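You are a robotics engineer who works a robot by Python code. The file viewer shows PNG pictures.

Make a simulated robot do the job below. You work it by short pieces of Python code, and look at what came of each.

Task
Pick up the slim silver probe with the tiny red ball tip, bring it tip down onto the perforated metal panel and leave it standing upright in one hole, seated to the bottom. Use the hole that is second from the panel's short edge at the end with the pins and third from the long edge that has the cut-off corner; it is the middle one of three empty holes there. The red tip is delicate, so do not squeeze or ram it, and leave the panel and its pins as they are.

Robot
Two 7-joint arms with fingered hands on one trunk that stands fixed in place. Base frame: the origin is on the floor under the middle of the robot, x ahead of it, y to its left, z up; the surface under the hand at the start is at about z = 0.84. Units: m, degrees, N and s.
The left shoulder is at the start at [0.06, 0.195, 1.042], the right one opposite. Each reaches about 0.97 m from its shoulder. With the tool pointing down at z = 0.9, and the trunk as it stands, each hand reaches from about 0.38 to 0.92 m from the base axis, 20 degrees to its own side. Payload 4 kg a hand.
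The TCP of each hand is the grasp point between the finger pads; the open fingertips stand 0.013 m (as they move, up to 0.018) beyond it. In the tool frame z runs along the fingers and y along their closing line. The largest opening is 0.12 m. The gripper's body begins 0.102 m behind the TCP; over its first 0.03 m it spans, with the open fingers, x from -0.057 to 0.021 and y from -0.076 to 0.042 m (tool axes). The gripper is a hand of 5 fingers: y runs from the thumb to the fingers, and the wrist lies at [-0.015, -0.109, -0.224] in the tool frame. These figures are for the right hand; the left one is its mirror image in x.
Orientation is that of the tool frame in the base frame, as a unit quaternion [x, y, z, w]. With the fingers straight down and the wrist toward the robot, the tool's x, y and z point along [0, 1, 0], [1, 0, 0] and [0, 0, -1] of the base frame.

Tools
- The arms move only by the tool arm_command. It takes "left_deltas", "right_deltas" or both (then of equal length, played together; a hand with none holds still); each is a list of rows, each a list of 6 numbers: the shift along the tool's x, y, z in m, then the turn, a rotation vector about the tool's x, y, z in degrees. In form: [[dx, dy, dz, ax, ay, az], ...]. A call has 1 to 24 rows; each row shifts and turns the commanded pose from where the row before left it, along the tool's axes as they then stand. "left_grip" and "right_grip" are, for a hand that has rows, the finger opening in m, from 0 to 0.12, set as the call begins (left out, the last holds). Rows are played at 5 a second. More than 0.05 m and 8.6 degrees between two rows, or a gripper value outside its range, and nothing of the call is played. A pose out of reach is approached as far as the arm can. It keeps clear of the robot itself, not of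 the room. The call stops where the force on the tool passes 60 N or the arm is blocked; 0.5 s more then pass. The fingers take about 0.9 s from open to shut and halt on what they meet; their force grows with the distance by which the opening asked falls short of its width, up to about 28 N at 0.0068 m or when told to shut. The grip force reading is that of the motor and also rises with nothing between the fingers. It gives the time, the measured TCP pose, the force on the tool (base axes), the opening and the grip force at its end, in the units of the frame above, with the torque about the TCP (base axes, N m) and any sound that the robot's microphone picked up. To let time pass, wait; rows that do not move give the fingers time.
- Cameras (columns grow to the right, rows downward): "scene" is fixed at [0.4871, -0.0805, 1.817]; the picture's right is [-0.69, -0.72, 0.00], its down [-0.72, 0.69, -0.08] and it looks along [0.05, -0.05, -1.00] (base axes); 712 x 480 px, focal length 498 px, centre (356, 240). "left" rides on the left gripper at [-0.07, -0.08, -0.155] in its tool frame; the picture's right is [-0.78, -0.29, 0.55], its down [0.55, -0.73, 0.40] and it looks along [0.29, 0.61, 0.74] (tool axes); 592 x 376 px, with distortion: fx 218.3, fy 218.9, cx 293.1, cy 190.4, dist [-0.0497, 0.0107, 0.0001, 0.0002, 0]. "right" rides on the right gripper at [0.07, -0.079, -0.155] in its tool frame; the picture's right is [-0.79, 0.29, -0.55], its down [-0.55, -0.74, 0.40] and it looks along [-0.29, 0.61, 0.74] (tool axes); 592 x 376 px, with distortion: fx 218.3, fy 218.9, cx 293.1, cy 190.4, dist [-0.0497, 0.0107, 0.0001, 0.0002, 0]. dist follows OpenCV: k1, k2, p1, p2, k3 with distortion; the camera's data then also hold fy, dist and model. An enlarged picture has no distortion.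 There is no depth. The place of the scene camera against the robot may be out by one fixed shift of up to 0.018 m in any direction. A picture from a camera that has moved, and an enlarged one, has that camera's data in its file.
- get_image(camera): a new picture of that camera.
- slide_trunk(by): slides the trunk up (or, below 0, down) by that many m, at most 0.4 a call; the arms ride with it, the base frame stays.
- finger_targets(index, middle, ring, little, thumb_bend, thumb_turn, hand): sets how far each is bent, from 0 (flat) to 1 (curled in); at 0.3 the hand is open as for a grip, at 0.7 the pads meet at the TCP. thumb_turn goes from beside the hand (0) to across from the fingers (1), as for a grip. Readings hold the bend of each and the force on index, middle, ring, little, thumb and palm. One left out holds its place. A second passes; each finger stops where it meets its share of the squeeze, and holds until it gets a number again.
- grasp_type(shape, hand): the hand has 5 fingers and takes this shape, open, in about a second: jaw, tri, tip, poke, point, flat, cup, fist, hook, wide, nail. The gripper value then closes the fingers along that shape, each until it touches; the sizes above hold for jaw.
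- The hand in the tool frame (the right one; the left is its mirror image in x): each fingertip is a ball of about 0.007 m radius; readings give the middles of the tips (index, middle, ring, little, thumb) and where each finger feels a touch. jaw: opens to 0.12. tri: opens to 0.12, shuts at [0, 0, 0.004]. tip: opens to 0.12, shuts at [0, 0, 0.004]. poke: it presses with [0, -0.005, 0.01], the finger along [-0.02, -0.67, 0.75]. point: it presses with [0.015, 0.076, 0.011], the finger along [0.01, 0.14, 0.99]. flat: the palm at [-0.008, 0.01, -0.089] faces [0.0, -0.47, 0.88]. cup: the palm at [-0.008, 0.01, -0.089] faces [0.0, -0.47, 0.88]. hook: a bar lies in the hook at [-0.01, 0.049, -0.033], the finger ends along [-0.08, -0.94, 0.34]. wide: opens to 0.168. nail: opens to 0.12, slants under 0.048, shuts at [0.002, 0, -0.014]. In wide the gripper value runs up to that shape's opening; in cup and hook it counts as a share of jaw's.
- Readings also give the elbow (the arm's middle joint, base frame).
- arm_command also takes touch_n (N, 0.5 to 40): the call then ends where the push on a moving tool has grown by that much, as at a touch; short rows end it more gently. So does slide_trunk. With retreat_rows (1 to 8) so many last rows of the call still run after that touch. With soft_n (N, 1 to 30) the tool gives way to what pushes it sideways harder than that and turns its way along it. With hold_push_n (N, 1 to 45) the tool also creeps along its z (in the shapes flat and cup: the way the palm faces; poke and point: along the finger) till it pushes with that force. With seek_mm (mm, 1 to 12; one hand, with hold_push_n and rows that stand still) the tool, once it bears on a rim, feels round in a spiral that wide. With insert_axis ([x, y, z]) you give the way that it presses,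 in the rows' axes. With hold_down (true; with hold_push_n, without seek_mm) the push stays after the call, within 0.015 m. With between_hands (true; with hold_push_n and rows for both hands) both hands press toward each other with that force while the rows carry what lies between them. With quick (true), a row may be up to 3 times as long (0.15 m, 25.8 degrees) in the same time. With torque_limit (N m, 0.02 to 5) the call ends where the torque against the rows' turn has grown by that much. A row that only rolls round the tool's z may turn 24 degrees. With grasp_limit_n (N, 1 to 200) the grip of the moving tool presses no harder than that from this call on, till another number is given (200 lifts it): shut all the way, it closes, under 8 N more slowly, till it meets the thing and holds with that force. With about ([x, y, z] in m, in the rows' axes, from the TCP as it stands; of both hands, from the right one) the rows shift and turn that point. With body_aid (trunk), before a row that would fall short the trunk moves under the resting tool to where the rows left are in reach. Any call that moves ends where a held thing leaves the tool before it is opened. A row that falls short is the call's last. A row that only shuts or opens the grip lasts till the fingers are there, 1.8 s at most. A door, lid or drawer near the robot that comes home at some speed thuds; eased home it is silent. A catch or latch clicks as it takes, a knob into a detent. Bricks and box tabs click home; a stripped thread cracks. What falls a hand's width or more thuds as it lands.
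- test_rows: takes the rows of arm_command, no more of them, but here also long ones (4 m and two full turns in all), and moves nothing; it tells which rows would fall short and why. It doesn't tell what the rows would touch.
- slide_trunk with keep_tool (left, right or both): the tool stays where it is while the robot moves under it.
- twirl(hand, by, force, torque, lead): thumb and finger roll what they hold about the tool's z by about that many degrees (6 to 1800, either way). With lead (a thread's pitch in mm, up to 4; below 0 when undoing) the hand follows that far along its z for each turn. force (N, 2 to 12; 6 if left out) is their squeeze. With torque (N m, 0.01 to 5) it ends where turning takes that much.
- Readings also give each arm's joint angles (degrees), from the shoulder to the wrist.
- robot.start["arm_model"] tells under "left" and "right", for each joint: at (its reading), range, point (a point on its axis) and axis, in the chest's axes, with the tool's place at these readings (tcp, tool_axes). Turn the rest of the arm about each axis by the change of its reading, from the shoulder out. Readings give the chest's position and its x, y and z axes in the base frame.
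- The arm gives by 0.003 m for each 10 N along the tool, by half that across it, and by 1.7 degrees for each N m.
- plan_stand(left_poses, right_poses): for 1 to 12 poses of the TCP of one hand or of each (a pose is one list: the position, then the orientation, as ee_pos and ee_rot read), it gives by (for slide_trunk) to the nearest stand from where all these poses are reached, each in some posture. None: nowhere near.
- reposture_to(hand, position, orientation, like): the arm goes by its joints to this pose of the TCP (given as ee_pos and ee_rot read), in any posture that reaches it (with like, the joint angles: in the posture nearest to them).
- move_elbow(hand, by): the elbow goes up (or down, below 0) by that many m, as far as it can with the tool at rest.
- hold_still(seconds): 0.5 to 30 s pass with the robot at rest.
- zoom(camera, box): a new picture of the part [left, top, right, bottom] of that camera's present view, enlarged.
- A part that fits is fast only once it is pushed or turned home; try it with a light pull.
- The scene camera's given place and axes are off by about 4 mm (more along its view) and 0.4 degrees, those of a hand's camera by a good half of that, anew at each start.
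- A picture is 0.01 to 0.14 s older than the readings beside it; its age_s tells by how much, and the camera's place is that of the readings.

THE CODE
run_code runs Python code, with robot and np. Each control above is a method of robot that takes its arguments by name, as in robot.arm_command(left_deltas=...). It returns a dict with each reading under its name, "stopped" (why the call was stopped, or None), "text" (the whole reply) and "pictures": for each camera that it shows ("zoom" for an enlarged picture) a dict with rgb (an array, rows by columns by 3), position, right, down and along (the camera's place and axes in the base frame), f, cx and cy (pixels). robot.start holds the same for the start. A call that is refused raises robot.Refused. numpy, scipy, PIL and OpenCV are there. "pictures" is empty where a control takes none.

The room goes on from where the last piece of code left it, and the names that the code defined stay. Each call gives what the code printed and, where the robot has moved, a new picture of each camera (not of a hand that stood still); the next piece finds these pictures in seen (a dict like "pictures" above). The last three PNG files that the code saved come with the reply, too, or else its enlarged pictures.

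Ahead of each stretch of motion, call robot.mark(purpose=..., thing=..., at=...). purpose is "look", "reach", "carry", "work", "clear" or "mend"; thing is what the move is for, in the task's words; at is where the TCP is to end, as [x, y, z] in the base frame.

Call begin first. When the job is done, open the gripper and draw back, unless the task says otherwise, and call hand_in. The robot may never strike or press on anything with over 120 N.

Request:
begin()

```text
The code runs in /workdir/runs/start0.
time: 0.0
left_ee_pos: [0.5355, 0.1506, 1.0763]
left_ee_rot: [0.707, 0.707, 0.0, -0.001]
left_contact_force: [-1.1, 0.3, 0.1]
left_wrist_torque: [0.01, 0.01, 0.02]
left_finger_gap: 0.1198
left_grip_force: 0.0
left_shape: jaw
left_bend: [0.3, 0.3, 0.3, 0.3, 0.3, 0.97]
left_finger forces: [0.0, 0.0, 0.0, 0.0, 0.1, 0.0]
left_fingertips: [[-0.0058, 0.0666, 0.0051], [0.011, 0.0667, 0.0042], [0.028, 0.0683, 0.0007], [0.0433, 0.0693, -0.0171], [0.0001, -0.0667, 0.0014]]
left_joint angles: [-20.1, -0.2, 3.4, 123.3, -51.8, 38.7, 53.3]
left_elbow: [0.0939, 0.3, 1.3797]
right_ee_pos: [0.4522, -0.3399, 1.0808]
right_ee_rot: [0.707, 0.707, 0.001, 0.0]
right_contact_force: [0.0, 0.7, 0.0]
right_wrist_torque: [0.0, 0.0, 0.02]
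right_finger_gap: 0.1196
right_grip_force: 0.1
right_shape: jaw
right_bend: [0.3, 0.3, 0.3, 0.3, 0.3, 0.97]
right_finger forces: [0.0, 0.1, 0.0, 0.0, 0.1, 0.1]
right_fingertips: [[0.006, 0.0668, 0.0051], [-0.0109, 0.0674, 0.0041], [-0.0281, 0.0674, -0.0003], [-0.0428, 0.0697, -0.0187], [0.0001, -0.067, 0.0023]]
right_joint angles: [8.2, -18.2, 6.5, 125.4, -22.6, 35.9, 5.8]
right_elbow: [-0.0142, -0.3004, 1.373]
trunk travel left (down, up): [-0.464, 0.126]
chest position: [0.0004, 0.0, 1.0411]
chest axes: [[1.0, -0.0002, -0.0009], [0.0002, 1.0, 0.0003], [0.0009, -0.0003, 1.0]]
at 0 s; pictures: scene, right, left
```

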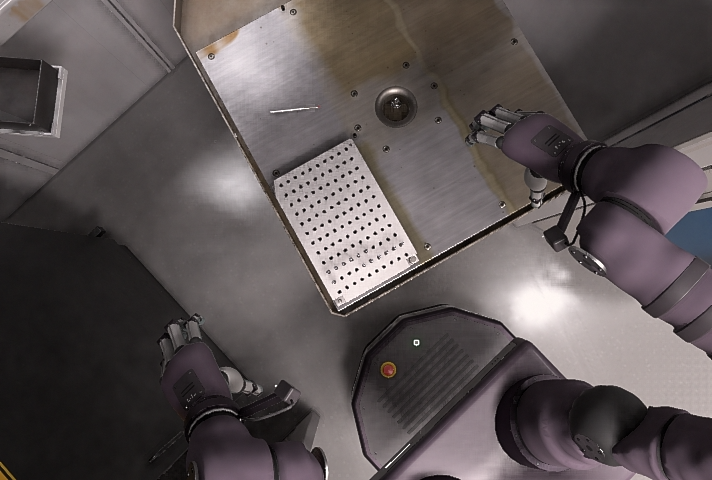

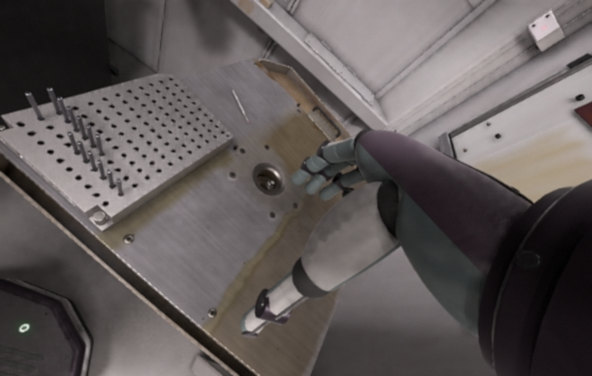

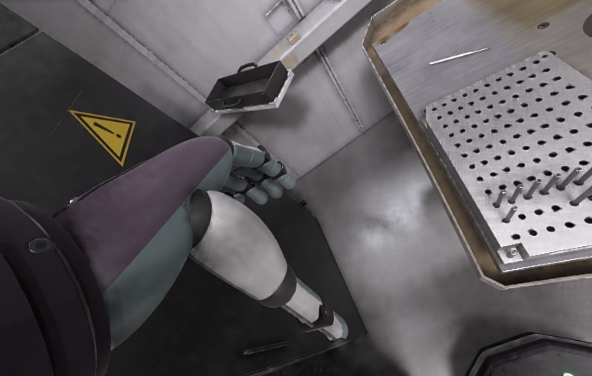

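```python
import cv2, pickle
from PIL import Image
print(robot.start.keys())
for k,v in robot.start['pictures'].items():
    print(k,{a:(b if a!='rgb' else b.shape) for a,b in v.items()})
print(robot.start['arm_model'])
Z={}
def zoom(cam,box,name):
    r=robot.zoom(camera=cam,box=box)
    p=r['pictures']['zoom']; Z[name]=p
    Image.fromarray(p['rgb']).save(name+'.png')
    print(name,{a:(b if a!='rgb' else b.shape) for a,b in p.items()})
    return p
zoom('scene',[255,125,435,320],'s_panel')
zoom('scene',[255,80,335,135],'s_probe')
zoom('scene',[310,225,425,315],'s_pins')
```

```text
dict_keys(['stopped', 'text', 'time', 'left_ee_pos', 'left_ee_rot', 'left_contact_force', 'left_wrist_torque', 'left_finger_gap', 'left_grip_force', 'left_shape', 'left_bend', 'left_finger forces', 'left_fingertips', 'left_joint angles', 'left_elbow', 'right_ee_pos', 'right_ee_rot', 'right_contact_force', 'right_wrist_torque', 'right_finger_gap', 'right_grip_force', 'right_shape', 'right_bend', 'right_finger forces', 'right_fingertips', 'right_joint angles', 'right_elbow', 'trunk travel left (down, up)', 'chest position', 'chest axes', 'pictures', 'arm_model'])
scene {'position': array([ 0.4871, -0.0805,  1.817 ]), 'right': array([-0.6895, -0.7243,  0.    ]), 'down': array([-0.7222,  0.6876, -0.0752]), 'along': array([ 0.0545, -0.0519, -0.9972]), 'f': 497.6, 'cx': 356.0, 'cy': 240.0, 'age_s': 0.075, 'rgb': (480, 712, 3)}
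right {'position': array([ 0.3724, -0.2703,  1.2355]), 'right': array([ 0.292 , -0.7855,  0.5457]), 'down': array([-0.7358, -0.5489, -0.3964]), 'along': array([ 0.611 , -0.2859, -0.7382]), 'f': 218.3, 'cx': 293.1, 'cy': 190.4, 'fy': 218.9, 'dist': array([-0.0497,  0.0107,  0.0001,  0.0002,  0.    ]), 'model': 'radial', 'age_s': 0.08, 'rgb': (376, 592, 3)}
left {'position': array([0.4551, 0.0815, 1.229 ]), 'right': array([-0.2902, -0.7849, -0.5474]), 'down': array([-0.7365,  0.5485, -0.3959]), 'along': array([ 0.611 ,  0.2883, -0.7373]), 'f': 218.3, 'cx': 293.1, 'cy': 190.4, 'fy': 218.9, 'dist': array([-0.0497,  0.0107,  0.0001,  0.0002,  0.    ]), 'model': 'radial', 'age_s': 0.084, 'rgb': (376, 592, 3)}
{'left': {'at': [-20.12, -0.16, 3.42, 123.31, -51.82, 38.67, 53.34], 'range': [[-129.0, 129.0], [-84.0, 118.0], [-147.0, 147.0], [2.0, 147.0], [-164.0, 164.0], [-115.0, 115.0], [-172.0, 172.0]], 'point': [[0.0592, 0.1379, -0.1558], [0.0591, 0.1949, 0.0003], [0.0587, 0.2313, 0.0995], [0.0924, 0.3021, 0.3364], [0.1982, 0.2484, 0.3237], [0.4245, 0.1665, 0.2593], [0.4666, 0.1664, 0.2034]], 'axis': [[-0.0008, 0.3432, 0.9393], [0.3442, 0.882, -0.3219], [0.0034, -0.3441, -0.939], [0.3996, 0.8612, -0.3141], [-0.768, 0.5016, 0.3983], [0.6405, 0.5969, 0.4832], [-0.6025, 0.0004, 0.7981]], 'slides': [False, False, False, False, False, False, False], 'tcp': [0.5333, 0.1514, 0.0357], 'tool_axes': [[0.0003, 1.0, -0.0002], [1.0, -0.0003, 0.0008], [0.0008, -0.0002, -1.0]]}, 'right': {'at': [8.24, -18.17, 6.46, 125.38, -22.56, 35.95, 5.82], 'range': [[-129.0, 129.0], [-84.0, 118.0], [-147.0, 147.0], [2.0, 147.0], [-164.0, 164.0], [-115.0, 115.0], [-172.0, 172.0]], 'point': [[0.0592, -0.1374, -0.1557], [0.0591, -0.1943, 0.0004], [0.0264, -0.2243, 0.0963], [-0.0141, -0.2991, 0.3309], [0.1051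, -0.3039, 0.3316], [0.3397, -0.3542, 0.2648], [0.3819, -0.3542, 0.2089]], 'axis': [[0.0008, 0.3426, -0.9395], [0.143, 0.9298, 0.3392], [-0.3094, -0.2836, 0.9077], [0.0364, 0.9503, 0.3093], [0.9539, 0.0593, -0.2943], [-0.0807, 0.9949, -0.0613], [0.6025, -0.0003, -0.7981]], 'slides': [False, False, False, False, False, False, False], 'tcp': [0.4486, -0.3392, 0.0412], 'tool_axes': [[0.0002, 1.0, -0.0002], [1.0, -0.0002, 0.0009], [0.0009, -0.0002, -1.0]]}}
s_panel {'position': array([ 0.4871, -0.0805,  1.817 ]), 'right': array([-0.6895, -0.7243,  0.    ]), 'down': array([-0.7222,  0.6876, -0.0752]), 'along': array([ 0.0545, -0.0519, -0.9972]), 'f': 1224.9, 'cx': 383.1, 'cy': 283.1, 'age_s': 0.075, 'rgb': (480, 712, 3)}
s_probe {'position': array([ 0.4871, -0.0805,  1.817 ]), 'right': array([-0.6895, -0.7243,  0.    ]), 'down': array([-0.7222,  0.6876, -0.0752]), 'along': array([ 0.0545, -0.0519, -0.9972]), 'f': 4342.7, 'cx': 888.4, 'cy': 1396.4, 'age_s': 0.075, 'rgb': (480, 712, 3)}
s_pins {'position': array([ 0.4871, -0.0805,  1.817 ]), 'right': array([-0.6895, -0.7243,  0.    ]), 'down': array([-0.7222,  0.6876, -0.0752]), 'along': array([ 0.0545, -0.0519, -0.9972]), 'f': 2653.9, 'cx': 294.7, 'cy': 80.0, 'age_s': 0.075, 'rgb': (480, 712, 3)}
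at 0 s; pictures: s_panel.png, s_probe.png, s_pins.png
```

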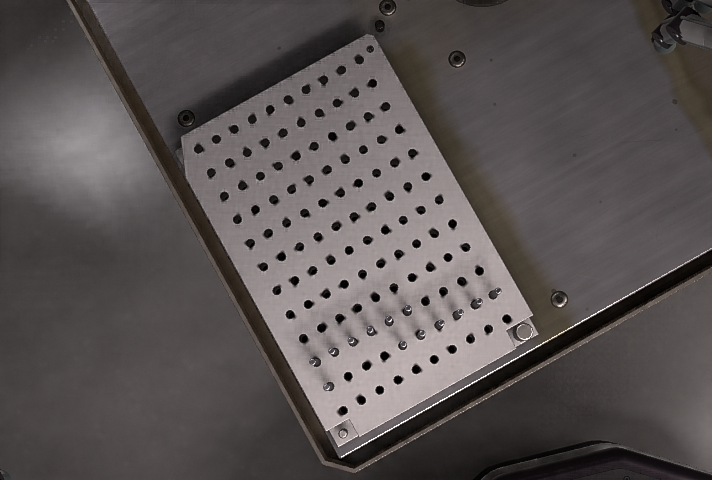

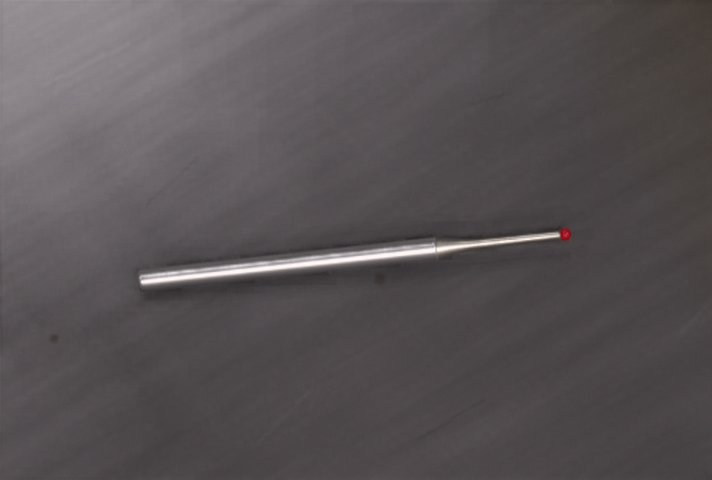

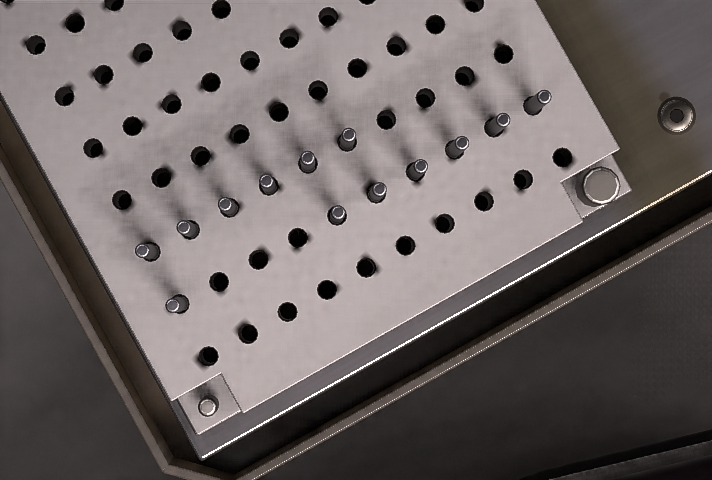

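```python
zoom('right',[0,60,250,240],'r_panel')
zoom('left',[410,30,592,290],'l_panel')
zoom('scene',[262,130,372,205],'s_far')
```

```text
r_panel {'position': array([ 0.3724, -0.2703,  1.2355]), 'right': array([ 0.292 , -0.7855,  0.5457]), 'down': array([-0.7358, -0.5489, -0.3964]), 'along': array([ 0.611 , -0.2859, -0.7382]), 'f': 434.8, 'cx': 633.2, 'cy': 275.1, 'age_s': 0.08, 'rgb': (380, 592, 3)}
l_panel {'position': array([0.4551, 0.0815, 1.229 ]), 'right': array([-0.2902, -0.7849, -0.5474]), 'down': array([-0.7365,  0.5485, -0.3959]), 'along': array([ 0.611 ,  0.2883, -0.7373]), 'f': 301.6, 'cx': 152.7, 'cy': 234.0, 'age_s': 0.084, 'rgb': (380, 592, 3)}
s_far {'position': array([ 0.4871, -0.0805,  1.817 ]), 'right': array([-0.6895, -0.7243,  0.    ]), 'down': array([-0.7222,  0.6876, -0.0752]), 'along': array([ 0.0545, -0.0519, -0.9972]), 'f': 3184.7, 'cx': 605.6, 'cy': 704.0, 'age_s': 0.075, 'rgb': (480, 712, 3)}
at 0 s; pictures: r_panel.png, l_panel.png, s_far.png
```

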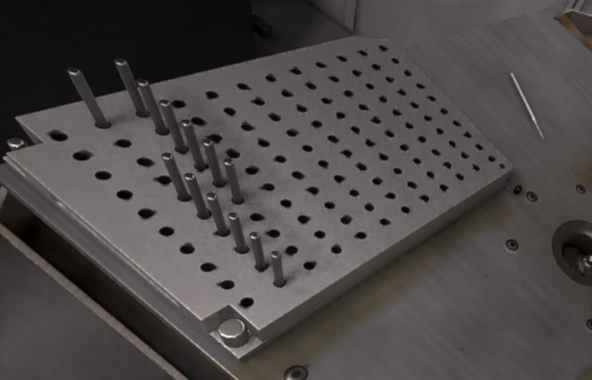

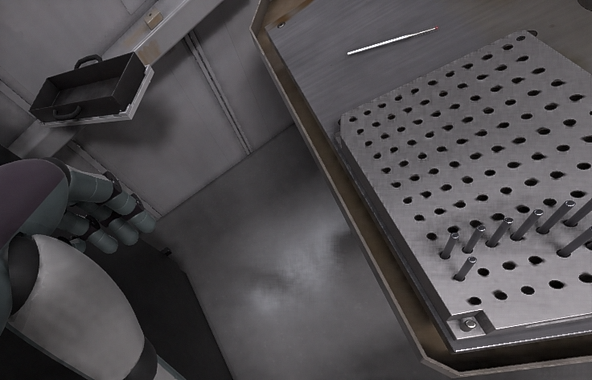

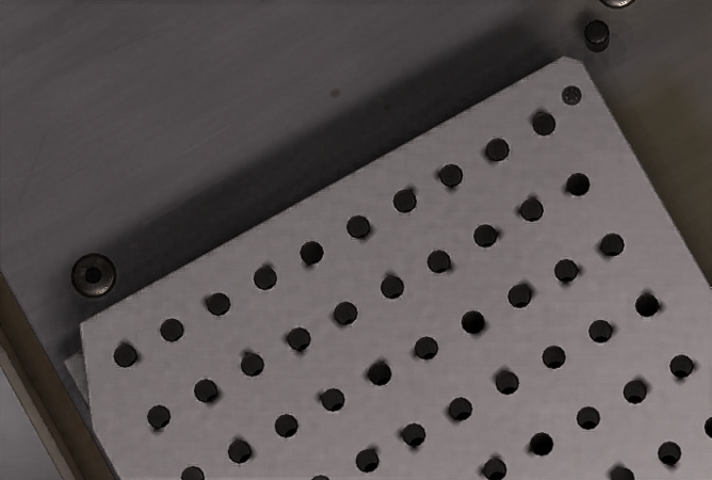

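```python
zoom('right',[205,80,275,130],'r_probe')
zoom('left',[415,30,505,85],'l_probe')
zoom('left',[470,150,592,280],'l_pins')
```

```text
r_probe {'position': array([ 0.3724, -0.2703,  1.2355]), 'right': array([ 0.292 , -0.7855,  0.5457]), 'down': array([-0.7358, -0.5489, -0.3964]), 'along': array([ 0.611 , -0.2859, -0.7382]), 'f': 1598.8, 'cx': 691.7, 'cy': 822.5, 'age_s': 0.08, 'rgb': (380, 592, 3)}
l_probe {'position': array([0.4551, 0.0815, 1.229 ]), 'right': array([-0.2902, -0.7849, -0.5474]), 'down': array([-0.7365,  0.5485, -0.3959]), 'along': array([ 0.611 ,  0.2883, -0.7373]), 'f': 1310.9, 'cx': -750.9, 'cy': 1020.6, 'age_s': 0.084, 'rgb': (380, 592, 3)}
l_pins {'position': array([0.4551, 0.0815, 1.229 ]), 'right': array([-0.2902, -0.7849, -0.5474]), 'down': array([-0.7365,  0.5485, -0.3959]), 'along': array([ 0.611 ,  0.2883, -0.7373]), 'f': 602.9, 'cx': -286.2, 'cy': 118.1, 'age_s': 0.084, 'rgb': (380, 592, 3)}
at 0 s; pictures: r_probe.png, l_probe.png, l_pins.png
```

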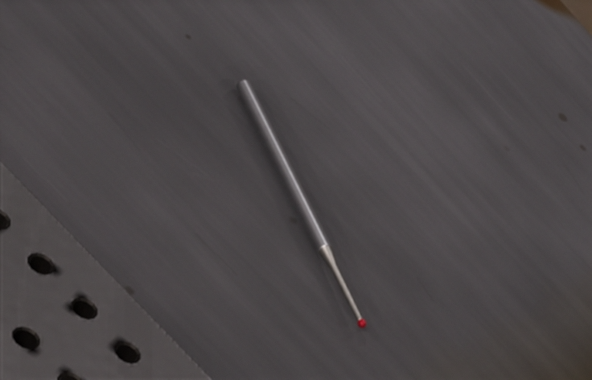

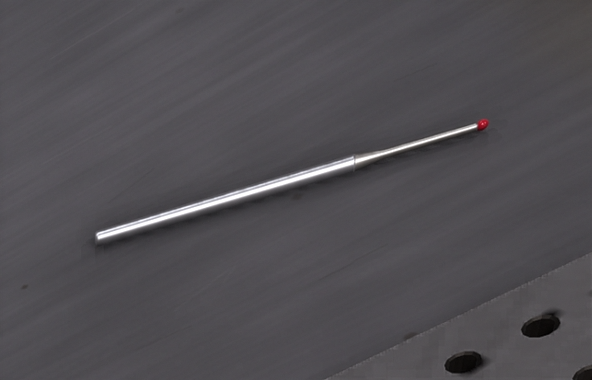

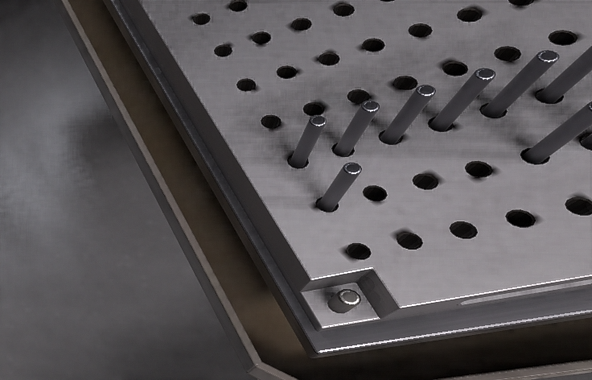

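```python
np.set_printoptions(precision=4,suppress=True,linewidth=150)
def ray(p,u,v):
    if 'dist' in p:
        K=np.array([[p['f'],0,p['cx']],[0,p.get('fy',p['f']),p['cy']],[0,0,1]])
        x,y=cv2.undistortPoints(np.array([[[u,v]]],float),K,np.array(p['dist'])).ravel()
    else:
        x=(u-p['cx'])/p['f']; y=(v-p['cy'])/p['f']
    d=np.array(p['along'])+x*np.array(p['right'])+y*np.array(p['down'])
    return np.array(p['position'],float),d/np.linalg.norm(d)
def tri(obs):
    A=np.zeros((3,3));b=np.zeros(3);R=[]
    for p,u,v in obs:
        o,d=ray(p,u,v);M=np.eye(3)-np.outer(d,d);A+=M;b+=M@o;R.append((o,M))
    X=np.linalg.solve(A,b)
    return X,[round(float(np.linalg.norm(M@(X-o))),4) for o,M in R]
def onz(p,u,v,z):
    o,d=ray(p,u,v);return o+d*(z-o[2])/d[2]
def proj(p,X):
    d=np.array(X)-p['position'];x=d@p['right']/(d@p['along']);y=d@p['down']/(d@p['along'])
    if 'dist' in p:
        k1,k2,p1,p2,k3=p['dist'];r2=x*x+y*y;s=1+k1*r2+k2*r2*r2
        x,y=x*s+2*p1*x*y+p2*(r2+2*x*x),y*s+p1*(r2+2*y*y)+2*p2*x*y
    return np.array([p['cx']+p['f']*x,p['cy']+p.get('fy',p['f'])*y])
pts={'ball':[('s_probe',565.5,234),('r_probe',362,323.5),('l_probe',483,124.5)],
'neck':[('s_probe',436,247),('r_probe',324,246),('l_probe',355,163)],
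'end':[('s_probe',140,281),('r_probe',243,82),('l_probe',97,238)],
'h11':[('s_pins',208.5,355.5),('r_panel',58,135),('l_pins',357.5,251)],
'h22':[('s_pins',219,281.5),('r_panel',123,143),('l_pins',374.5,193)],
'h23':[('s_pins',258.5,259),('r_panel',144,161.5),('l_pins',426,181)],
'h24':[('s_pins',298,237),('r_panel',164,180),('l_pins',479,169.5)],
'pin21':[('s_pins',173,305),('r_panel',73,71),('l_pins',352,168)],
'pin31':[('s_pins',143,251),('r_panel',121,61),('l_pins',318,121)],
'pin32':[('s_pins',184,228),('r_panel',143,82),('l_pins',372,106)],
'pin33':[('s_pins',225,205),('r_panel',164,102),('l_pins',427,90)],
'pin34':[('s_pins',266,182),('r_panel',186,122),('l_pins',486,74)],
'pin35':[('s_pins',307,159),('r_panel',208,142),('l_pins',548,57)],
}
for k,o in pts.items():
    ob=[(Z[n],u,v) for n,u,v in o]
    print(k,*tri(ob),' hands only',*tri(ob[1:]))
```

```text
ball [ 0.7874 -0.2506  0.8441] [0.0114, 0.0066, 0.0066]  hands only [ 0.7887 -0.2444  0.8438] [0.0028, 0.0028]
neck [ 0.8047 -0.2264  0.8455] [0.0117, 0.0069, 0.0071]  hands only [ 0.8055 -0.2199  0.8453] [0.0033, 0.0033]
end [ 0.8451 -0.1722  0.8462] [0.0114, 0.0061, 0.0075]  hands only [ 0.8474 -0.1663  0.8449] [0.0033, 0.0033]
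h11 [ 0.4902 -0.0308  0.8859] [0.0099, 0.0045, 0.0076]  hands only [ 0.4917 -0.0244  0.8836] [0.0026, 0.0026]
h22 [ 0.5064 -0.0513  0.8846] [0.0098, 0.0047, 0.0072]  hands only [ 0.5078 -0.0451  0.8828] [0.0024, 0.0024]
h23 [ 0.5026 -0.0667  0.8843] [0.0098, 0.0049, 0.007]  hands only [ 0.504  -0.0606  0.8827] [0.0025, 0.0025]
h24 [ 0.4987 -0.0819  0.8834] [0.01, 0.0051, 0.007]  hands only [ 0.5    -0.0758  0.8821] [0.0024, 0.0024]
pin21 [ 0.5102 -0.0361  0.9303] [0.0094, 0.0045, 0.0072]  hands only [ 0.5115 -0.0299  0.9288] [0.0025, 0.0025]
pin31 [ 0.5303 -0.0413  0.9303] [0.0094, 0.0047, 0.0074]  hands only [ 0.5319 -0.0351  0.9288] [0.003, 0.003]
pin32 [ 0.5264 -0.0566  0.9301] [0.0092, 0.0048, 0.007]  hands only [ 0.5278 -0.0506  0.9289] [0.0028, 0.0028]
pin33 [ 0.5226 -0.0717  0.93  ] [0.0093, 0.0049, 0.0068]  hands only [ 0.524  -0.0657  0.9289] [0.0026, 0.0026]
pin34 [ 0.5189 -0.087   0.9295] [0.0093, 0.0052, 0.0067]  hands only [ 0.5203 -0.0809  0.9286] [0.0027, 0.0027]
pin35 [ 0.5152 -0.1023  0.9288] [0.0093, 0.0054, 0.0066]  hands only [ 0.5167 -0.0963  0.9279] [0.0028, 0.0028]
at 0 s; pictures: none, as the robot has not moved
```

```python
zoom('right',[70,170,160,240],'r_side')
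zoom('right',[0,80,100,170],'r_near')
zoom('right',[230,270,320,345],'r_thumb')
```

```text
r_side {'position': array([ 0.3724, -0.2703,  1.2355]), 'right': array([ 0.292 , -0.7855,  0.5457]), 'down': array([-0.7358, -0.5489, -0.3964]), 'along': array([ 0.611 , -0.2859, -0.7382]), 'f': 1133.9, 'cx': 1254.7, 'cy': 110.7, 'age_s': 0.08, 'rgb': (380, 592, 3)}
r_near {'position': array([ 0.3724, -0.2703,  1.2355]), 'right': array([ 0.292 , -0.7855,  0.5457]), 'down': array([-0.7358, -0.5489, -0.3964]), 'along': array([ 0.611 , -0.2859, -0.7382]), 'f': 864.2, 'cx': 1258.5, 'cy': 463.0, 'age_s': 0.08, 'rgb': (380, 592, 3)}
r_thumb {'position': array([ 0.3724, -0.2703,  1.2355]), 'right': array([ 0.292 , -0.7855,  0.5457]), 'down': array([-0.7358, -0.5489, -0.3964]), 'along': array([ 0.611 , -0.2859, -0.7382]), 'f': 1056.4, 'cx': 386.2, 'cy': -386.8, 'age_s': 0.08, 'rgb': (380, 592, 3)}
at 0 s; pictures: r_side.png, r_near.png, r_thumb.png
```

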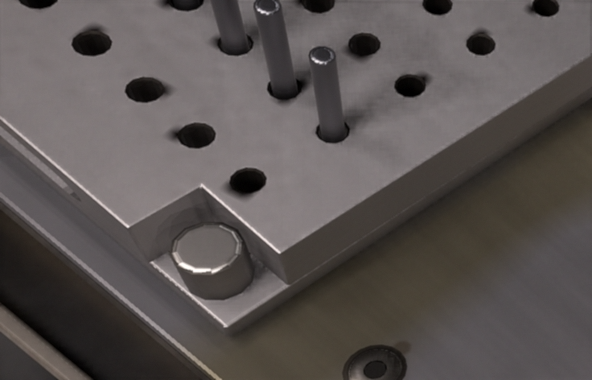

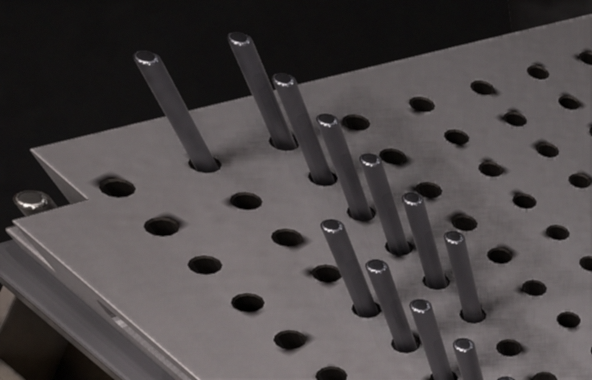

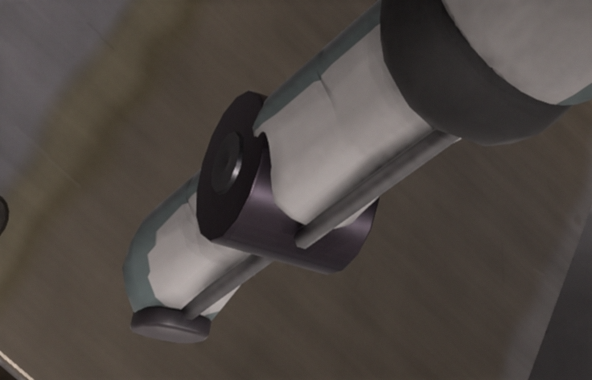

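```python
zoom('right',[280,135,370,205],'r_fing')
zoom('right',[175,95,265,170],'r_far')
zoom('scene',[455,90,565,215],'s_hand')
```

```text
r_fing {'position': array([ 0.3724, -0.2703,  1.2355]), 'right': array([ 0.292 , -0.7855,  0.5457]), 'down': array([-0.7358, -0.5489, -0.3964]), 'along': array([ 0.611 , -0.2859, -0.7382]), 'f': 1177.0, 'cx': 122.2, 'cy': 300.3, 'age_s': 0.08, 'rgb': (380, 592, 3)}
r_far {'position': array([ 0.3724, -0.2703,  1.2355]), 'right': array([ 0.292 , -0.7855,  0.5457]), 'down': array([-0.7358, -0.5489, -0.3964]), 'along': array([ 0.611 , -0.2859, -0.7382]), 'f': 1076.6, 'cx': 663.4, 'cy': 480.1, 'age_s': 0.08, 'rgb': (380, 592, 3)}
s_hand {'position': array([ 0.4871, -0.0805,  1.817 ]), 'right': array([-0.6895, -0.7243,  0.    ]), 'down': array([-0.7222,  0.6876, -0.0752]), 'along': array([ 0.0545, -0.0519, -0.9972]), 'f': 1910.8, 'cx': -235.4, 'cy': 576.0, 'age_s': 0.075, 'rgb': (480, 712, 3)}
at 0 s; pictures: r_fing.png, r_far.png, s_hand.png
```

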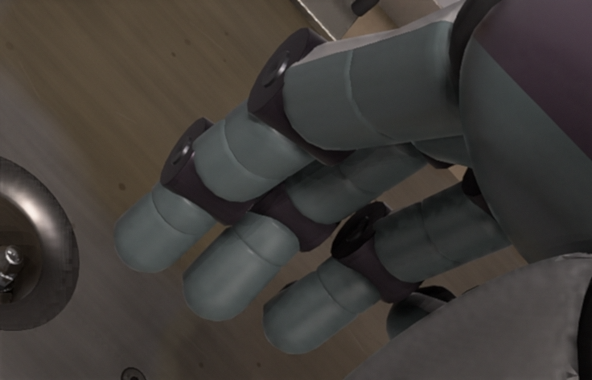

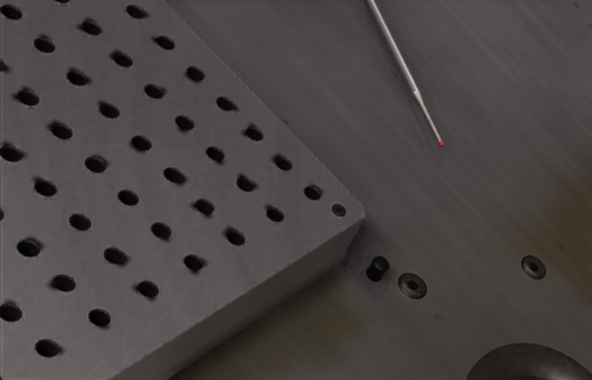

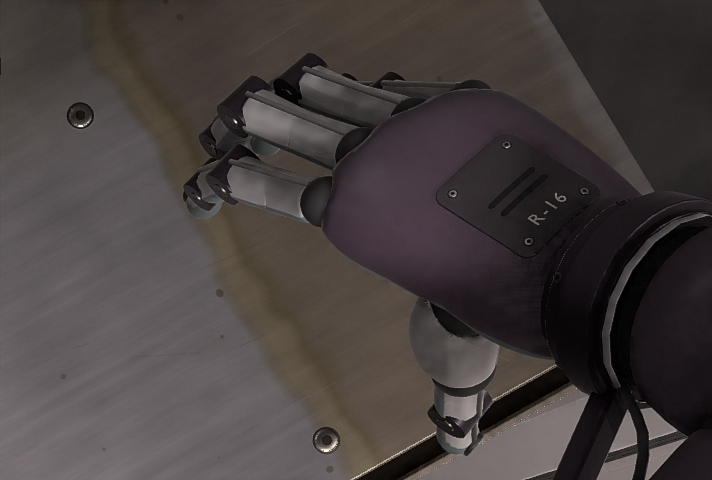

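```python
from scipy.spatial.transform import Rotation as Rot
from scipy.optimize import least_squares
from scipy import ndimage as ndi
def blobs(p,thr=0.45,amin=8,amax=3000,k=31):
    g=cv2.cvtColor(p['rgb'],cv2.COLOR_RGB2GRAY).astype(float)
    bg=cv2.morphologyEx(g,cv2.MORPH_CLOSE,cv2.getStructuringElement(cv2.MORPH_ELLIPSE,(k,k)))
    m=g<thr*bg
    l,n=ndi.label(m);out=[]
    for i in range(1,n+1):
        ys,xs=np.nonzero(l==i)
        if amin<=len(xs)<=amax and xs.min()>0 and ys.min()>0 and xs.max()<g.shape[1]-1 and ys.max()<g.shape[0]-1:
            (cx,cy),(a,b),ang=cv2.minAreaRect(np.c_[xs,ys].astype(np.float32))
            fill=len(xs)/((a+1)*(b+1))
            if fill>0.62 and max(a,b)+1<2.6*(min(a,b)+1): out.append((xs.mean(),ys.mean(),len(xs)))
    return np.array(out)
pins={(2,1)}|{(2,c) for c in range(5,11)}|{(3,c) for c in range(1,7)}
def grid(g,r,c):
    x,y,z,a,pr,pc=g
    return np.array([x,y,z])+(r-2)*pr*np.array([np.cos(a),np.sin(a),0])+(c-3)*pc*np.array([np.sin(a),-np.cos(a),0])
def adj(p,e):
    q=dict(p);R=Rot.from_rotvec(e[3:]).as_matrix();q['position']=p['position']+e[:3]
    for k in('right','down','along'):q[k]=R@p[k]
    return q
g0=np.array([0.504,-0.0606,0.8827,np.radians(-14.2),0.021,0.0158])
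anch={'s_pins':((2,3),(258.5,259)),'r_panel':((2,3),(144,161.5)),'l_pins':((2,3),(426,181)),'s_panel':((2,3),(366.5,366)),'l_panel':((2,3),(509,266)),'r_near':((2,3),(288,238))}
E={'s':np.array([0,0,0,0,0,0.]),'r':np.zeros(6),'l':np.zeros(6)}
o,d=ray(Z['s_pins'],258.5,259); X=onz(Z['s_pins'],258.5,259,g0[2]); E['s'][:3]=g0[:3]-X
print(E)
B={n:blobs(Z[n],k=(41 if n in('s_pins','s_far','r_side','r_near','l_pins','r_far') else 21)) for n in ['s_pins','s_panel','s_far','r_panel','r_near','r_side','r_far','l_panel','l_pins']}
def match(g,E,rmax,tol):
    M=[]
    for n,b in B.items():
        p=adj(Z[n],E[n[0]])
        for r in range(1,rmax+1):
            for c in range(1,11):
                if (r,c) in pins: continue
                X=grid(g,r,c);uv=proj(p,X);dd=np.linalg.norm(b[:,:2]-uv,axis=1);i=dd.argmin()
                s=np.linalg.norm(X-p['position'])/p['f']
                if dd[i]*s<tol: M.append((n,r,c,b[i,0],b[i,1]))
    return M
free=['ball','neck','end','pin21','pin31','pin33','pin35']
F0=np.array([tri([(Z[n],u,v) for n,u,v in pts[k][1:]])[0] for k in free])
def unpack(x): return x[:6],{'s':x[6:12],'r':x[12:18],'l':x[18:24]},x[24:].reshape(-1,3)
def res(x,M):
    g,E,F=unpack(x);P={n:adj(Z[n],E[n[0]]) for n in Z};o=[]
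    for n,r,c,u,v in M:
        X=grid(g,r,c);p=P[n];s=((X-p['position'])@p['along'])/p['f'];o+=list((proj(p,X)-(u,v))*s/0.0005)
    for k,X in zip(free,F):
        for n,u,v in pts[k]:
            p=P[n];s=((X-p['position'])@p['along'])/p['f'];o+=list((proj(p,X)-(u,v))*s/0.0003)
    o+=list(E['s'][:3]/0.011)+list(E['s'][3:]/np.radians(.3))
    for k in 'rl': o+=list(E[k][:3]/0.0016)+list(E[k][3:]/np.radians(.18))
    return np.array(o)
x=np.r_[g0,E['s'],E['r'],E['l'],F0.ravel()]
for rmax,tol in[(4,0.005),(7,0.003),(12,0.003),(12,0.0015)]:
    g,E,F=unpack(x);M=match(g,E,rmax,tol)
    s=least_squares(res,x,args=(M,),loss='soft_l1',x_scale=0.001);x=s.x
    print(len(M),np.std(s.fun),x[:6])
g,E,F=unpack(x)
for k in E: print(k,E[k][:3],np.degrees(E[k][3:]))
for k,X in zip(free,F): print(k,X)
print('len',np.linalg.norm(F[0]-F[2]),np.linalg.norm(F[1]-F[2]),np.degrees(g[3]))
```

```text
{'s': array([0.0027, 0.0158, 0.    , 0.    , 0.    , 0.    ]), 'r': array([0., 0., 0., 0., 0., 0.]), 'l': array([0., 0., 0., 0., 0., 0.])}
113 0.6084316110763045 [ 0.5032 -0.0613  0.8832 -0.2454  0.0208  0.0158]
253 0.5851512175760466 [ 0.5021 -0.0618  0.8838 -0.2448  0.0207  0.0157]
469 0.5744177869136631 [ 0.5009 -0.0639  0.8894 -0.2449  0.0204  0.0154]
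468 0.5660543299930062 [ 0.501  -0.0637  0.8889 -0.2449  0.0204  0.0155]
s [-0.001   0.0078 -0.0162] [ 0.2986 -0.0644  0.2831]
r [-0.0004  0.0029 -0.0004] [-0.2098  0.2744  0.0992]
l [ 0.0005 -0.0053  0.0007] [-0.1435  0.011  -0.1256]
ball [ 0.7783 -0.2431  0.8526]
neck [ 0.7953 -0.2195  0.8536]
end [ 0.8353 -0.1666  0.8534]
pin21 [ 0.5085 -0.0337  0.9342]
pin31 [ 0.5282 -0.0388  0.9342]
pin33 [ 0.5206 -0.0687  0.9346]
pin35 [ 0.5132 -0.0985  0.9339]
len 0.09537204006529054 0.06629551178471894 -14.030588866898889
at 0 s; pictures: none, as the robot has not moved
```

```python
def res(x,M):
    g,E,F=unpack(x);P={n:adj(Z[n],E[n[0]]) for n in Z};o=[]
    for n,r,c,u,v in M:
        X=grid(g,r,c);p=P[n];s=((grid(g0,r,c)-p['position'])@p['along'])/p['f'];o+=list((proj(p,X)-(u,v))*s/0.001)
    for k,X,X0 in zip(free,F,F0):
        for n,u,v in pts[k]:
            p=P[n];s=((X0-p['position'])@p['along'])/p['f'];o+=list((proj(p,X)-(u,v))*s/0.0003)
    o+=list(E['s'][:3]/0.011)+list(E['s'][3:]/np.radians(.3))
    for k in 'rl': o+=list(E[k][:3]/0.0016)+list(E[k][3:]/np.radians(.18))
    return np.array(o)
s=least_squares(res,x,args=(M,),x_scale=0.001);x=s.x
g,E,F=unpack(x);print(g,np.std(s.fun))
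for k in E: print(k,E[k][:3],np.degrees(E[k][3:]))
for k,X in zip(free,F): print(k,X)
print('len',np.linalg.norm(F[0]-F[2]),np.linalg.norm(F[1]-F[2]),np.degrees(g[3]))
C=np.linalg.inv(s.jac.T@s.jac);print(np.sqrt(np.diag(C)))
```

```text
[ 0.5034 -0.0615  0.8809 -0.2448  0.0209  0.0158] 0.3222215774361452
s [ 0.0016  0.0082 -0.0033] [ 0.3886 -0.025   0.2877]
r [-0.0012  0.0002 -0.0008] [-0.1777  0.2468  0.1226]
l [ 0.0015 -0.0004  0.0004] [-0.1002 -0.0451 -0.1193]
ball [ 0.7868 -0.2448  0.844 ]
neck [ 0.8042 -0.2207  0.845 ]
end [ 0.8451 -0.1667  0.8449]
pin21 [ 0.5109 -0.0309  0.9273]
pin31 [ 0.5312 -0.0362  0.9273]
pin33 [ 0.5233 -0.0667  0.9277]
pin35 [ 0.5159 -0.0974  0.9268]
len 0.09747683596874658 0.067708789076155 -14.026663424008369
[0.0014 0.0013 0.0027 0.002  0.0001 0.0001 0.0028 0.0029 0.004  0.0031 0.0032 0.0021 0.0012 0.0015 0.0012 0.002  0.0016 0.0021 0.0012 0.0015 0.0012
 0.0022 0.0018 0.0021 0.003  0.0018 0.0031 0.0031 0.0017 0.0031 0.0033 0.0016 0.0031 0.0014 0.0013 0.0024 0.0015 0.0013 0.0024 0.0014 0.0013 0.0024
 0.0014 0.0012 0.0024]
at 0 s; pictures: none, as the robot has not moved
```

```python
am=robot.start['arm_model']['right']
q0=np.array(am['at']);AX=np.array(am['axis']);AX/=np.linalg.norm(AX,axis=1)[:,None];PT=np.array(am['point']);RNG=np.array(am['range'])
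chest=np.array(robot.start['chest position'])
def fk(q,dz=0):
    R=np.eye(3);t=np.zeros(3);J=[]
    for i in range(7):
        J.append(R@PT[i]+t+chest+[0,0,dz])
        Ri=Rot.from_rotvec(AX[i]*np.radians(q[i]-q0[i])).as_matrix()
        t=t+R@(PT[i]-Ri@PT[i]);R=R@Ri
    return R@np.array(am['tcp'])+t+chest+[0,0,dz],R@np.array(am['tool_axes']).T,np.array(J)
def ik(p,R,qi,dz=0,w=0.0005):
    def f(q):
        pp,RR,_=fk(q,dz)
        return np.r_[(pp-p)*100,Rot.from_matrix(RR@R.T).as_rotvec()*20,w*(q-qi)]
    s=least_squares(f,np.clip(qi,RNG[:,0]+1,RNG[:,1]-1),bounds=(RNG[:,0],RNG[:,1]))
    return s.x,np.linalg.norm(s.fun[:6])
u=F[2]-F[0];u[2]=0;u/=np.linalg.norm(u);print(u)
def Rgrasp(tilt=0,pitch=0):
    R=np.c_[u,np.cross([0,0,-1],u),[0,0,-1]]
    return R@Rot.from_euler('x',pitch,degrees=True).as_matrix()@Rot.from_euler('y',-tilt,degrees=True).as_matrix()
def Rins(yaw,tilt=0):
    z=np.array([np.cos(np.radians(yaw)),np.sin(np.radians(yaw)),0]);xx=np.array([0,0,1.])
    return np.c_[xx,np.cross(z,xx),z]@Rot.from_euler('y',-tilt,degrees=True).as_matrix()
Pg=F[2]-0.015*u;Pg[2]=0.838
for t in(0,10,20,30):
    R=Rgrasp(t);q,e=ik(Pg,R,q0);print('grasp',t,R[:,2],q.round(),round(e,3),robot.plan_stand(right_poses=[list(Pg)+list(Rot.from_matrix(R).as_quat())])['text'])
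qg=ik(Pg,Rgrasp(0),q0)[0]
H=g[:3].copy()
for yaw in(-15,0,15,30,45,60,75,90):
    R=Rins(yaw);p=H+[0,0,0.06]+R[:,2]*0.01
    q,e=ik(p,R,qg);J=fk(q)[2]
    print(yaw,q.round(),round(e,3),'elbow',J[3],'wrist',J[5],robot.plan_stand(right_poses=[list(p)+list(Rot.from_matrix(R).as_quat())])['text'])
```

```text
[0.5985 0.8011 0.    ]
grasp 0 [ 0.  0. -1.] [-16.  68. -17.  56. -47.  43.  76.] 0.0 by: 0.0
grasp 10 [-0.1039 -0.1391 -0.9848] [-13.  77.  -8.  38. -53.  59.  68.] 0.0 by: None
grasp 20 [-0.2047 -0.274  -0.9397] [ -7.  87.  26.  22. -90.  76.  61.] 1.01 by: None
grasp 30 [-0.2992 -0.4006 -0.866 ] [ -9.  89.  21.  22. -90.  78.  59.] 2.694 by: None
-15 [-54.  61. -13. 111.  97. -95.  67.] 0.0 elbow [0.2584 0.0009 1.2603] wrist [0.3251 0.0987 0.9259] by: 0.0
0 [-63.  61. -21. 122.  87. -83.  75.] 0.0 elbow [0.2185 0.0223 1.2725] wrist [0.2897 0.0471 0.9259] by: 0.0
15 [-73.  65. -31. 132.  74. -73.  90.] 0.0 elbow [0.1769 0.0573 1.2617] wrist [ 0.2688 -0.0119  0.9259] by: 0.0
30 [-61.  61. -25. 141.  51. -87.  99.] 0.0 elbow [0.2301 0.0178 1.2684] wrist [ 0.264  -0.0743  0.9259] by: 0.0
45 [-53.  60. -28. 147.  27. -97. 102.] 0.0 elbow [ 0.2687 -0.0128  1.2625] wrist [ 0.2754 -0.1358  0.9259] by: 0.0
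60 [ -58.   76.  -46.  147.   11. -106.  122.] 0.001 elbow [0.2689 0.0493 1.1911] wrist [ 0.3024 -0.1923  0.9259] by: 0.0
75 [ -36.   55.  -41.  147.  -31. -105.   96.] 0.001 elbow [ 0.3202 -0.1082  1.2655] wrist [ 0.3431 -0.2398  0.9259] by: 0.0
90 [ 21.  35.   6. 141. -68. -70.  80.] 0.0 elbow [ 0.2796 -0.3593  1.2649] wrist [ 0.3947 -0.2752  0.9259] by: 0.0
at 0 s; pictures: scene
```

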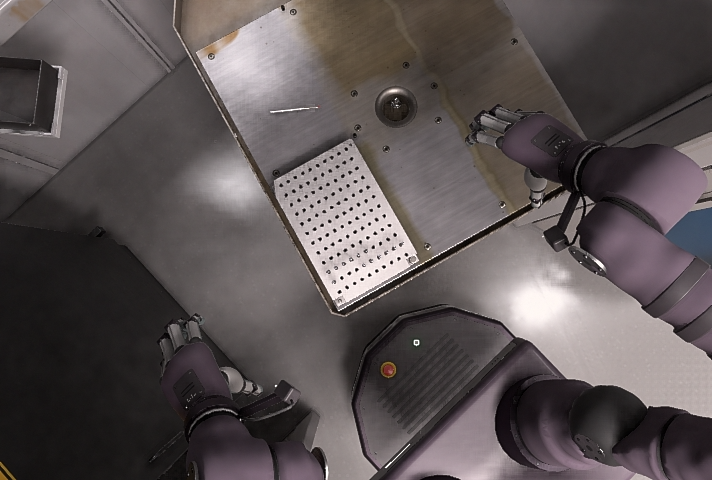

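```python
from scipy.spatial.transform import Slerp
last=robot.start
def pose(r=None):
    r=r or last
    return np.array(r['right_ee_pos'],float),Rot.from_quat(r['right_ee_rot']).as_matrix()
def rows_from(poses,start=None):
    p,R=start or pose();rows=[]
    for p2,R2 in poses:
        rows.append([float(a) for a in np.r_[R.T@(p2-p),np.degrees(Rot.from_matrix(R.T@R2).as_rotvec())]]);p,R=p2,R2
    return rows
def ease(n,a=0.3):
    t=(np.arange(n)+.5)/n;v=np.minimum(1,np.minimum(t,1-t)/a+.15);s=np.cumsum(v);return s/s[-1]
def bez(P,s):
    P=[np.array(a,float) for a in P]
    while len(P)>1:P=[(1-s)*a+s*b for a,b in zip(P,P[1:])]
    return P[0]
def path(ctrl,R2,n,start=None):
    p,R=start or pose();sl=Slerp([0,1],Rot.from_matrix([R,R2]))
    return [(bez([p]+list(ctrl),s),sl(min(s,1)).as_matrix()) for s in ease(n)]
def chk(rows):
    a=np.array(rows);print('max step',np.linalg.norm(a[:,:3],axis=1).max().round(4),np.linalg.norm(a[:,3:],axis=1).max().round(2),len(rows))
def show(r):
    print('\n'.join(l for l in r['text'].split('\n') if not l.startswith(('left_','chest axes'))))
Rg=Rgrasp(0)
Pa=np.array([Pg[0],Pg[1],0.885])
ps=path([[0.70,-0.235,1.02],Pa+[0,0,0.05],Pa],Rg,18)
rows=rows_from(ps);chk(rows)
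t=robot.test_rows(right_deltas=rows);print(t['text'])
t=robot.test_rows(right_deltas=rows+[[0,0,0.05,0,0,0]]);print(t['text'])
```

```text
max step 0.0488 2.6 18
every row is in reach
right fingertips at the last pose, as now bent (base frame): [[0.891, -0.214, 0.881], [0.881, -0.228, 0.881], [0.871, -0.242, 0.886], [0.863, -0.254, 0.904], [0.78, -0.139, 0.884]]
every row is in reach
right fingertips at the last pose, as now bent (base frame): [[0.891, -0.214, 0.831], [0.881, -0.228, 0.831], [0.871, -0.242, 0.836], [0.863, -0.254, 0.854], [0.78, -0.139, 0.834]]
at 0 s; pictures: scene
```

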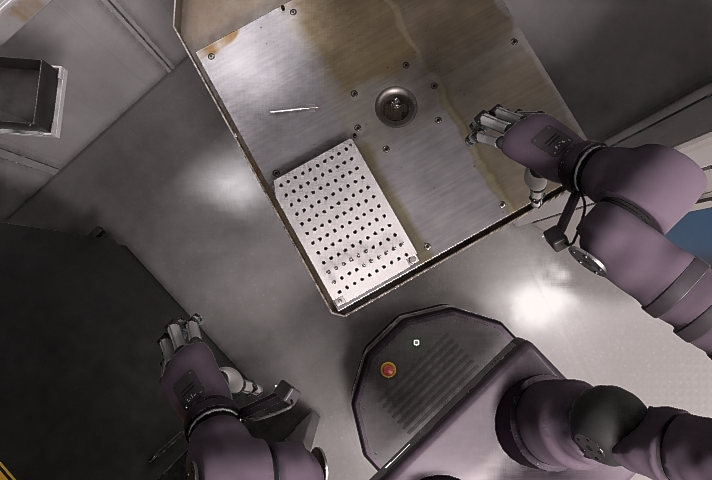

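```python
Pa=np.array([Pg[0],Pg[1],0.872])
robot.mark(purpose='reach',thing='slim silver probe',at=[float(a) for a in Pg])
last=robot.grasp_type(shape='nail',hand='right');show(last)
ps=path([[0.70,-0.235,1.02],Pa+[0,0,0.06],Pa],Rg,19)
rows=rows_from(ps);chk(rows)
last=robot.arm_command(right_deltas=rows,right_grip=0.016);show(last)
```

```text
time: 0.9
right_ee_pos: [0.4512, -0.3389, 1.0822]
right_ee_rot: [0.707, 0.707, 0.0, -0.001]
right_contact_force: [-0.2, -0.5, 0.3]
right_wrist_torque: [0.05, -0.01, 0.01]
right_finger_gap: 0.1197
right_grip_force: 0.0
right_shape: nail
right_bend: [0.3, 0.91, 0.92, 0.93, 0.3, 0.97]
right_finger forces: [0.0, 0.1, 0.1, 0.0, 0.0, 0.0]
right_fingertips: [[0.0002, 0.0662, 0.0053], [-0.0081, -0.0067, -0.0527], [-0.0238, -0.011, -0.0591], [-0.0377, -0.0129, -0.0672], [0.0001, -0.0673, 0.0005]]
right_joint angles: [8.2, -18.1, 6.5, 125.3, -22.6, 36.0, 5.9]
right_elbow: [-0.0142, -0.3004, 1.373]
trunk travel left (down, up): [-0.464, 0.126]
chest position: [0.0004, 0.0, 1.0411]
max step 0.0452 2.47 19
time: 6.0
right_ee_pos: [0.8344, -0.18, 0.8729]
right_ee_rot: [0.894, 0.447, 0.001, 0.001]
right_contact_force: [-0.5, -0.4, -0.5]
right_wrist_torque: [0.02, 0.02, 0.02]
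right_finger_gap: 0.0162
right_grip_force: 0.0
right_shape: nail
right_bend: [0.72, 0.93, 0.95, 0.96, 0.53, 1.0]
right_finger forces: [0.0, 0.0, 0.0, 0.0, 0.0, 0.0]
right_fingertips: [[0.0018, 0.0152, -0.0125], [-0.0086, -0.008, -0.0566], [-0.0231, -0.0102, -0.0661], [-0.037, -0.0111, -0.0726], [0.0013, -0.0158, -0.0147]]
right_joint angles: [-4.9, 61.8, 9.0, 60.1, -71.9, 53.2, 82.8]
right_elbow: [0.3853, -0.2092, 1.1764]
right joints allow a turn about the tool's z of: [20.0, -80.0]
trunk travel left (down, up): [-0.464, 0.126]
chest position: [0.002, 0.0007, 1.0385]
at 6 s; pictures: scene, right
```

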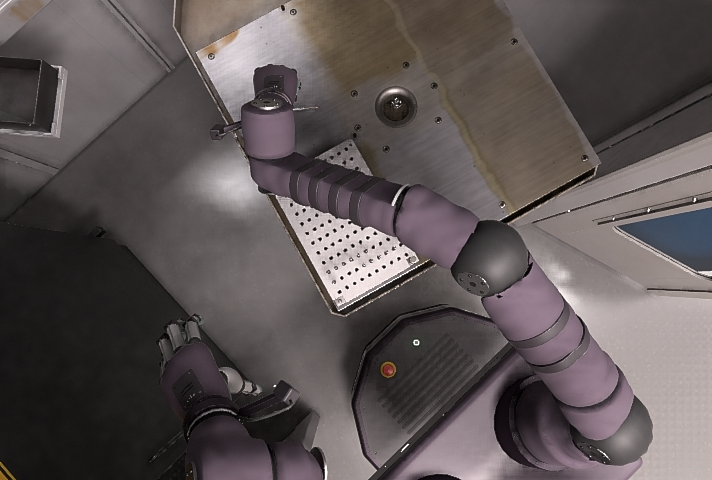

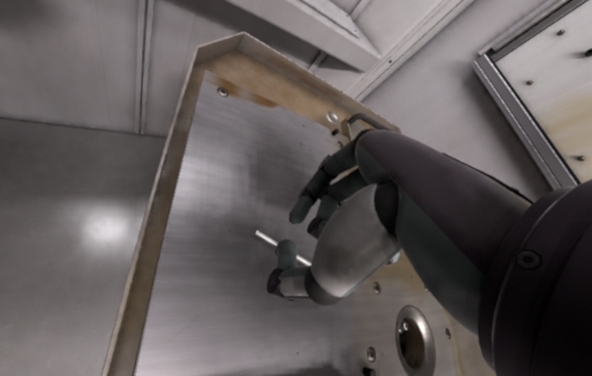

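```python
zoom('right',[240,190,340,290],'r2')
zoom('left',[405,5,505,85],'l2')
zoom('scene',[255,70,335,135],'s2')
p,R=pose()
for n in('r2','l2','s2'):
    P=adj(Z[n],E[n[0]]) if n!='r2' else Z[n]
    print(n,'end',proj(P,F[2]),'ball',proj(P,F[0]),'idx',proj(P,p+R@last['right_fingertips'][0]),'thumb',proj(P,p+R@last['right_fingertips'][4]))
```

```text
r2 {'position': array([ 0.8142, -0.0767,  1.0266]), 'right': array([-0.2384, -0.8036,  0.5453]), 'down': array([-0.9175,  0.0025, -0.3976]), 'along': array([ 0.3182, -0.5952, -0.738 ]), 'f': 819.9, 'cx': 307.9, 'cy': 1.5, 'age_s': 0.075, 'rgb': (380, 592, 3)}
l2 {'position': array([0.4557, 0.0817, 1.2307]), 'right': array([-0.2923, -0.7845, -0.547 ]), 'down': array([-0.7342,  0.5506, -0.3973]), 'along': array([ 0.6129,  0.2855, -0.7368]), 'f': 939.6, 'cx': -432.9, 'cy': 842.5, 'age_s': 0.08, 'rgb': (380, 592, 3)}
s2 {'position': array([ 0.4871, -0.0805,  1.817 ]), 'right': array([-0.6895, -0.7243,  0.    ]), 'down': array([-0.7222,  0.6876, -0.0752]), 'along': array([ 0.0545, -0.0519, -0.9972]), 'f': 3674.6, 'cx': 806.5, 'cy': 1255.4, 'age_s': 0.071, 'rgb': (480, 712, 3)}
r2 end [166.4089 182.5911] ball [460.4595 354.4087] idx [327.1094 115.7288] thumb [291.2912 243.8655]
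l2 end [172.5458 288.0411] ball [447.7696 207.8998] idx [207.7286 176.3582] thumb [207.7075 220.7516]
s2 end [173.3697 310.6738] ball [533.0509 270.8658] idx [198.6817 198.2165] thumb [211.2905 311.8912]
at 6 s; pictures: r2.png, l2.png, s2.png
```

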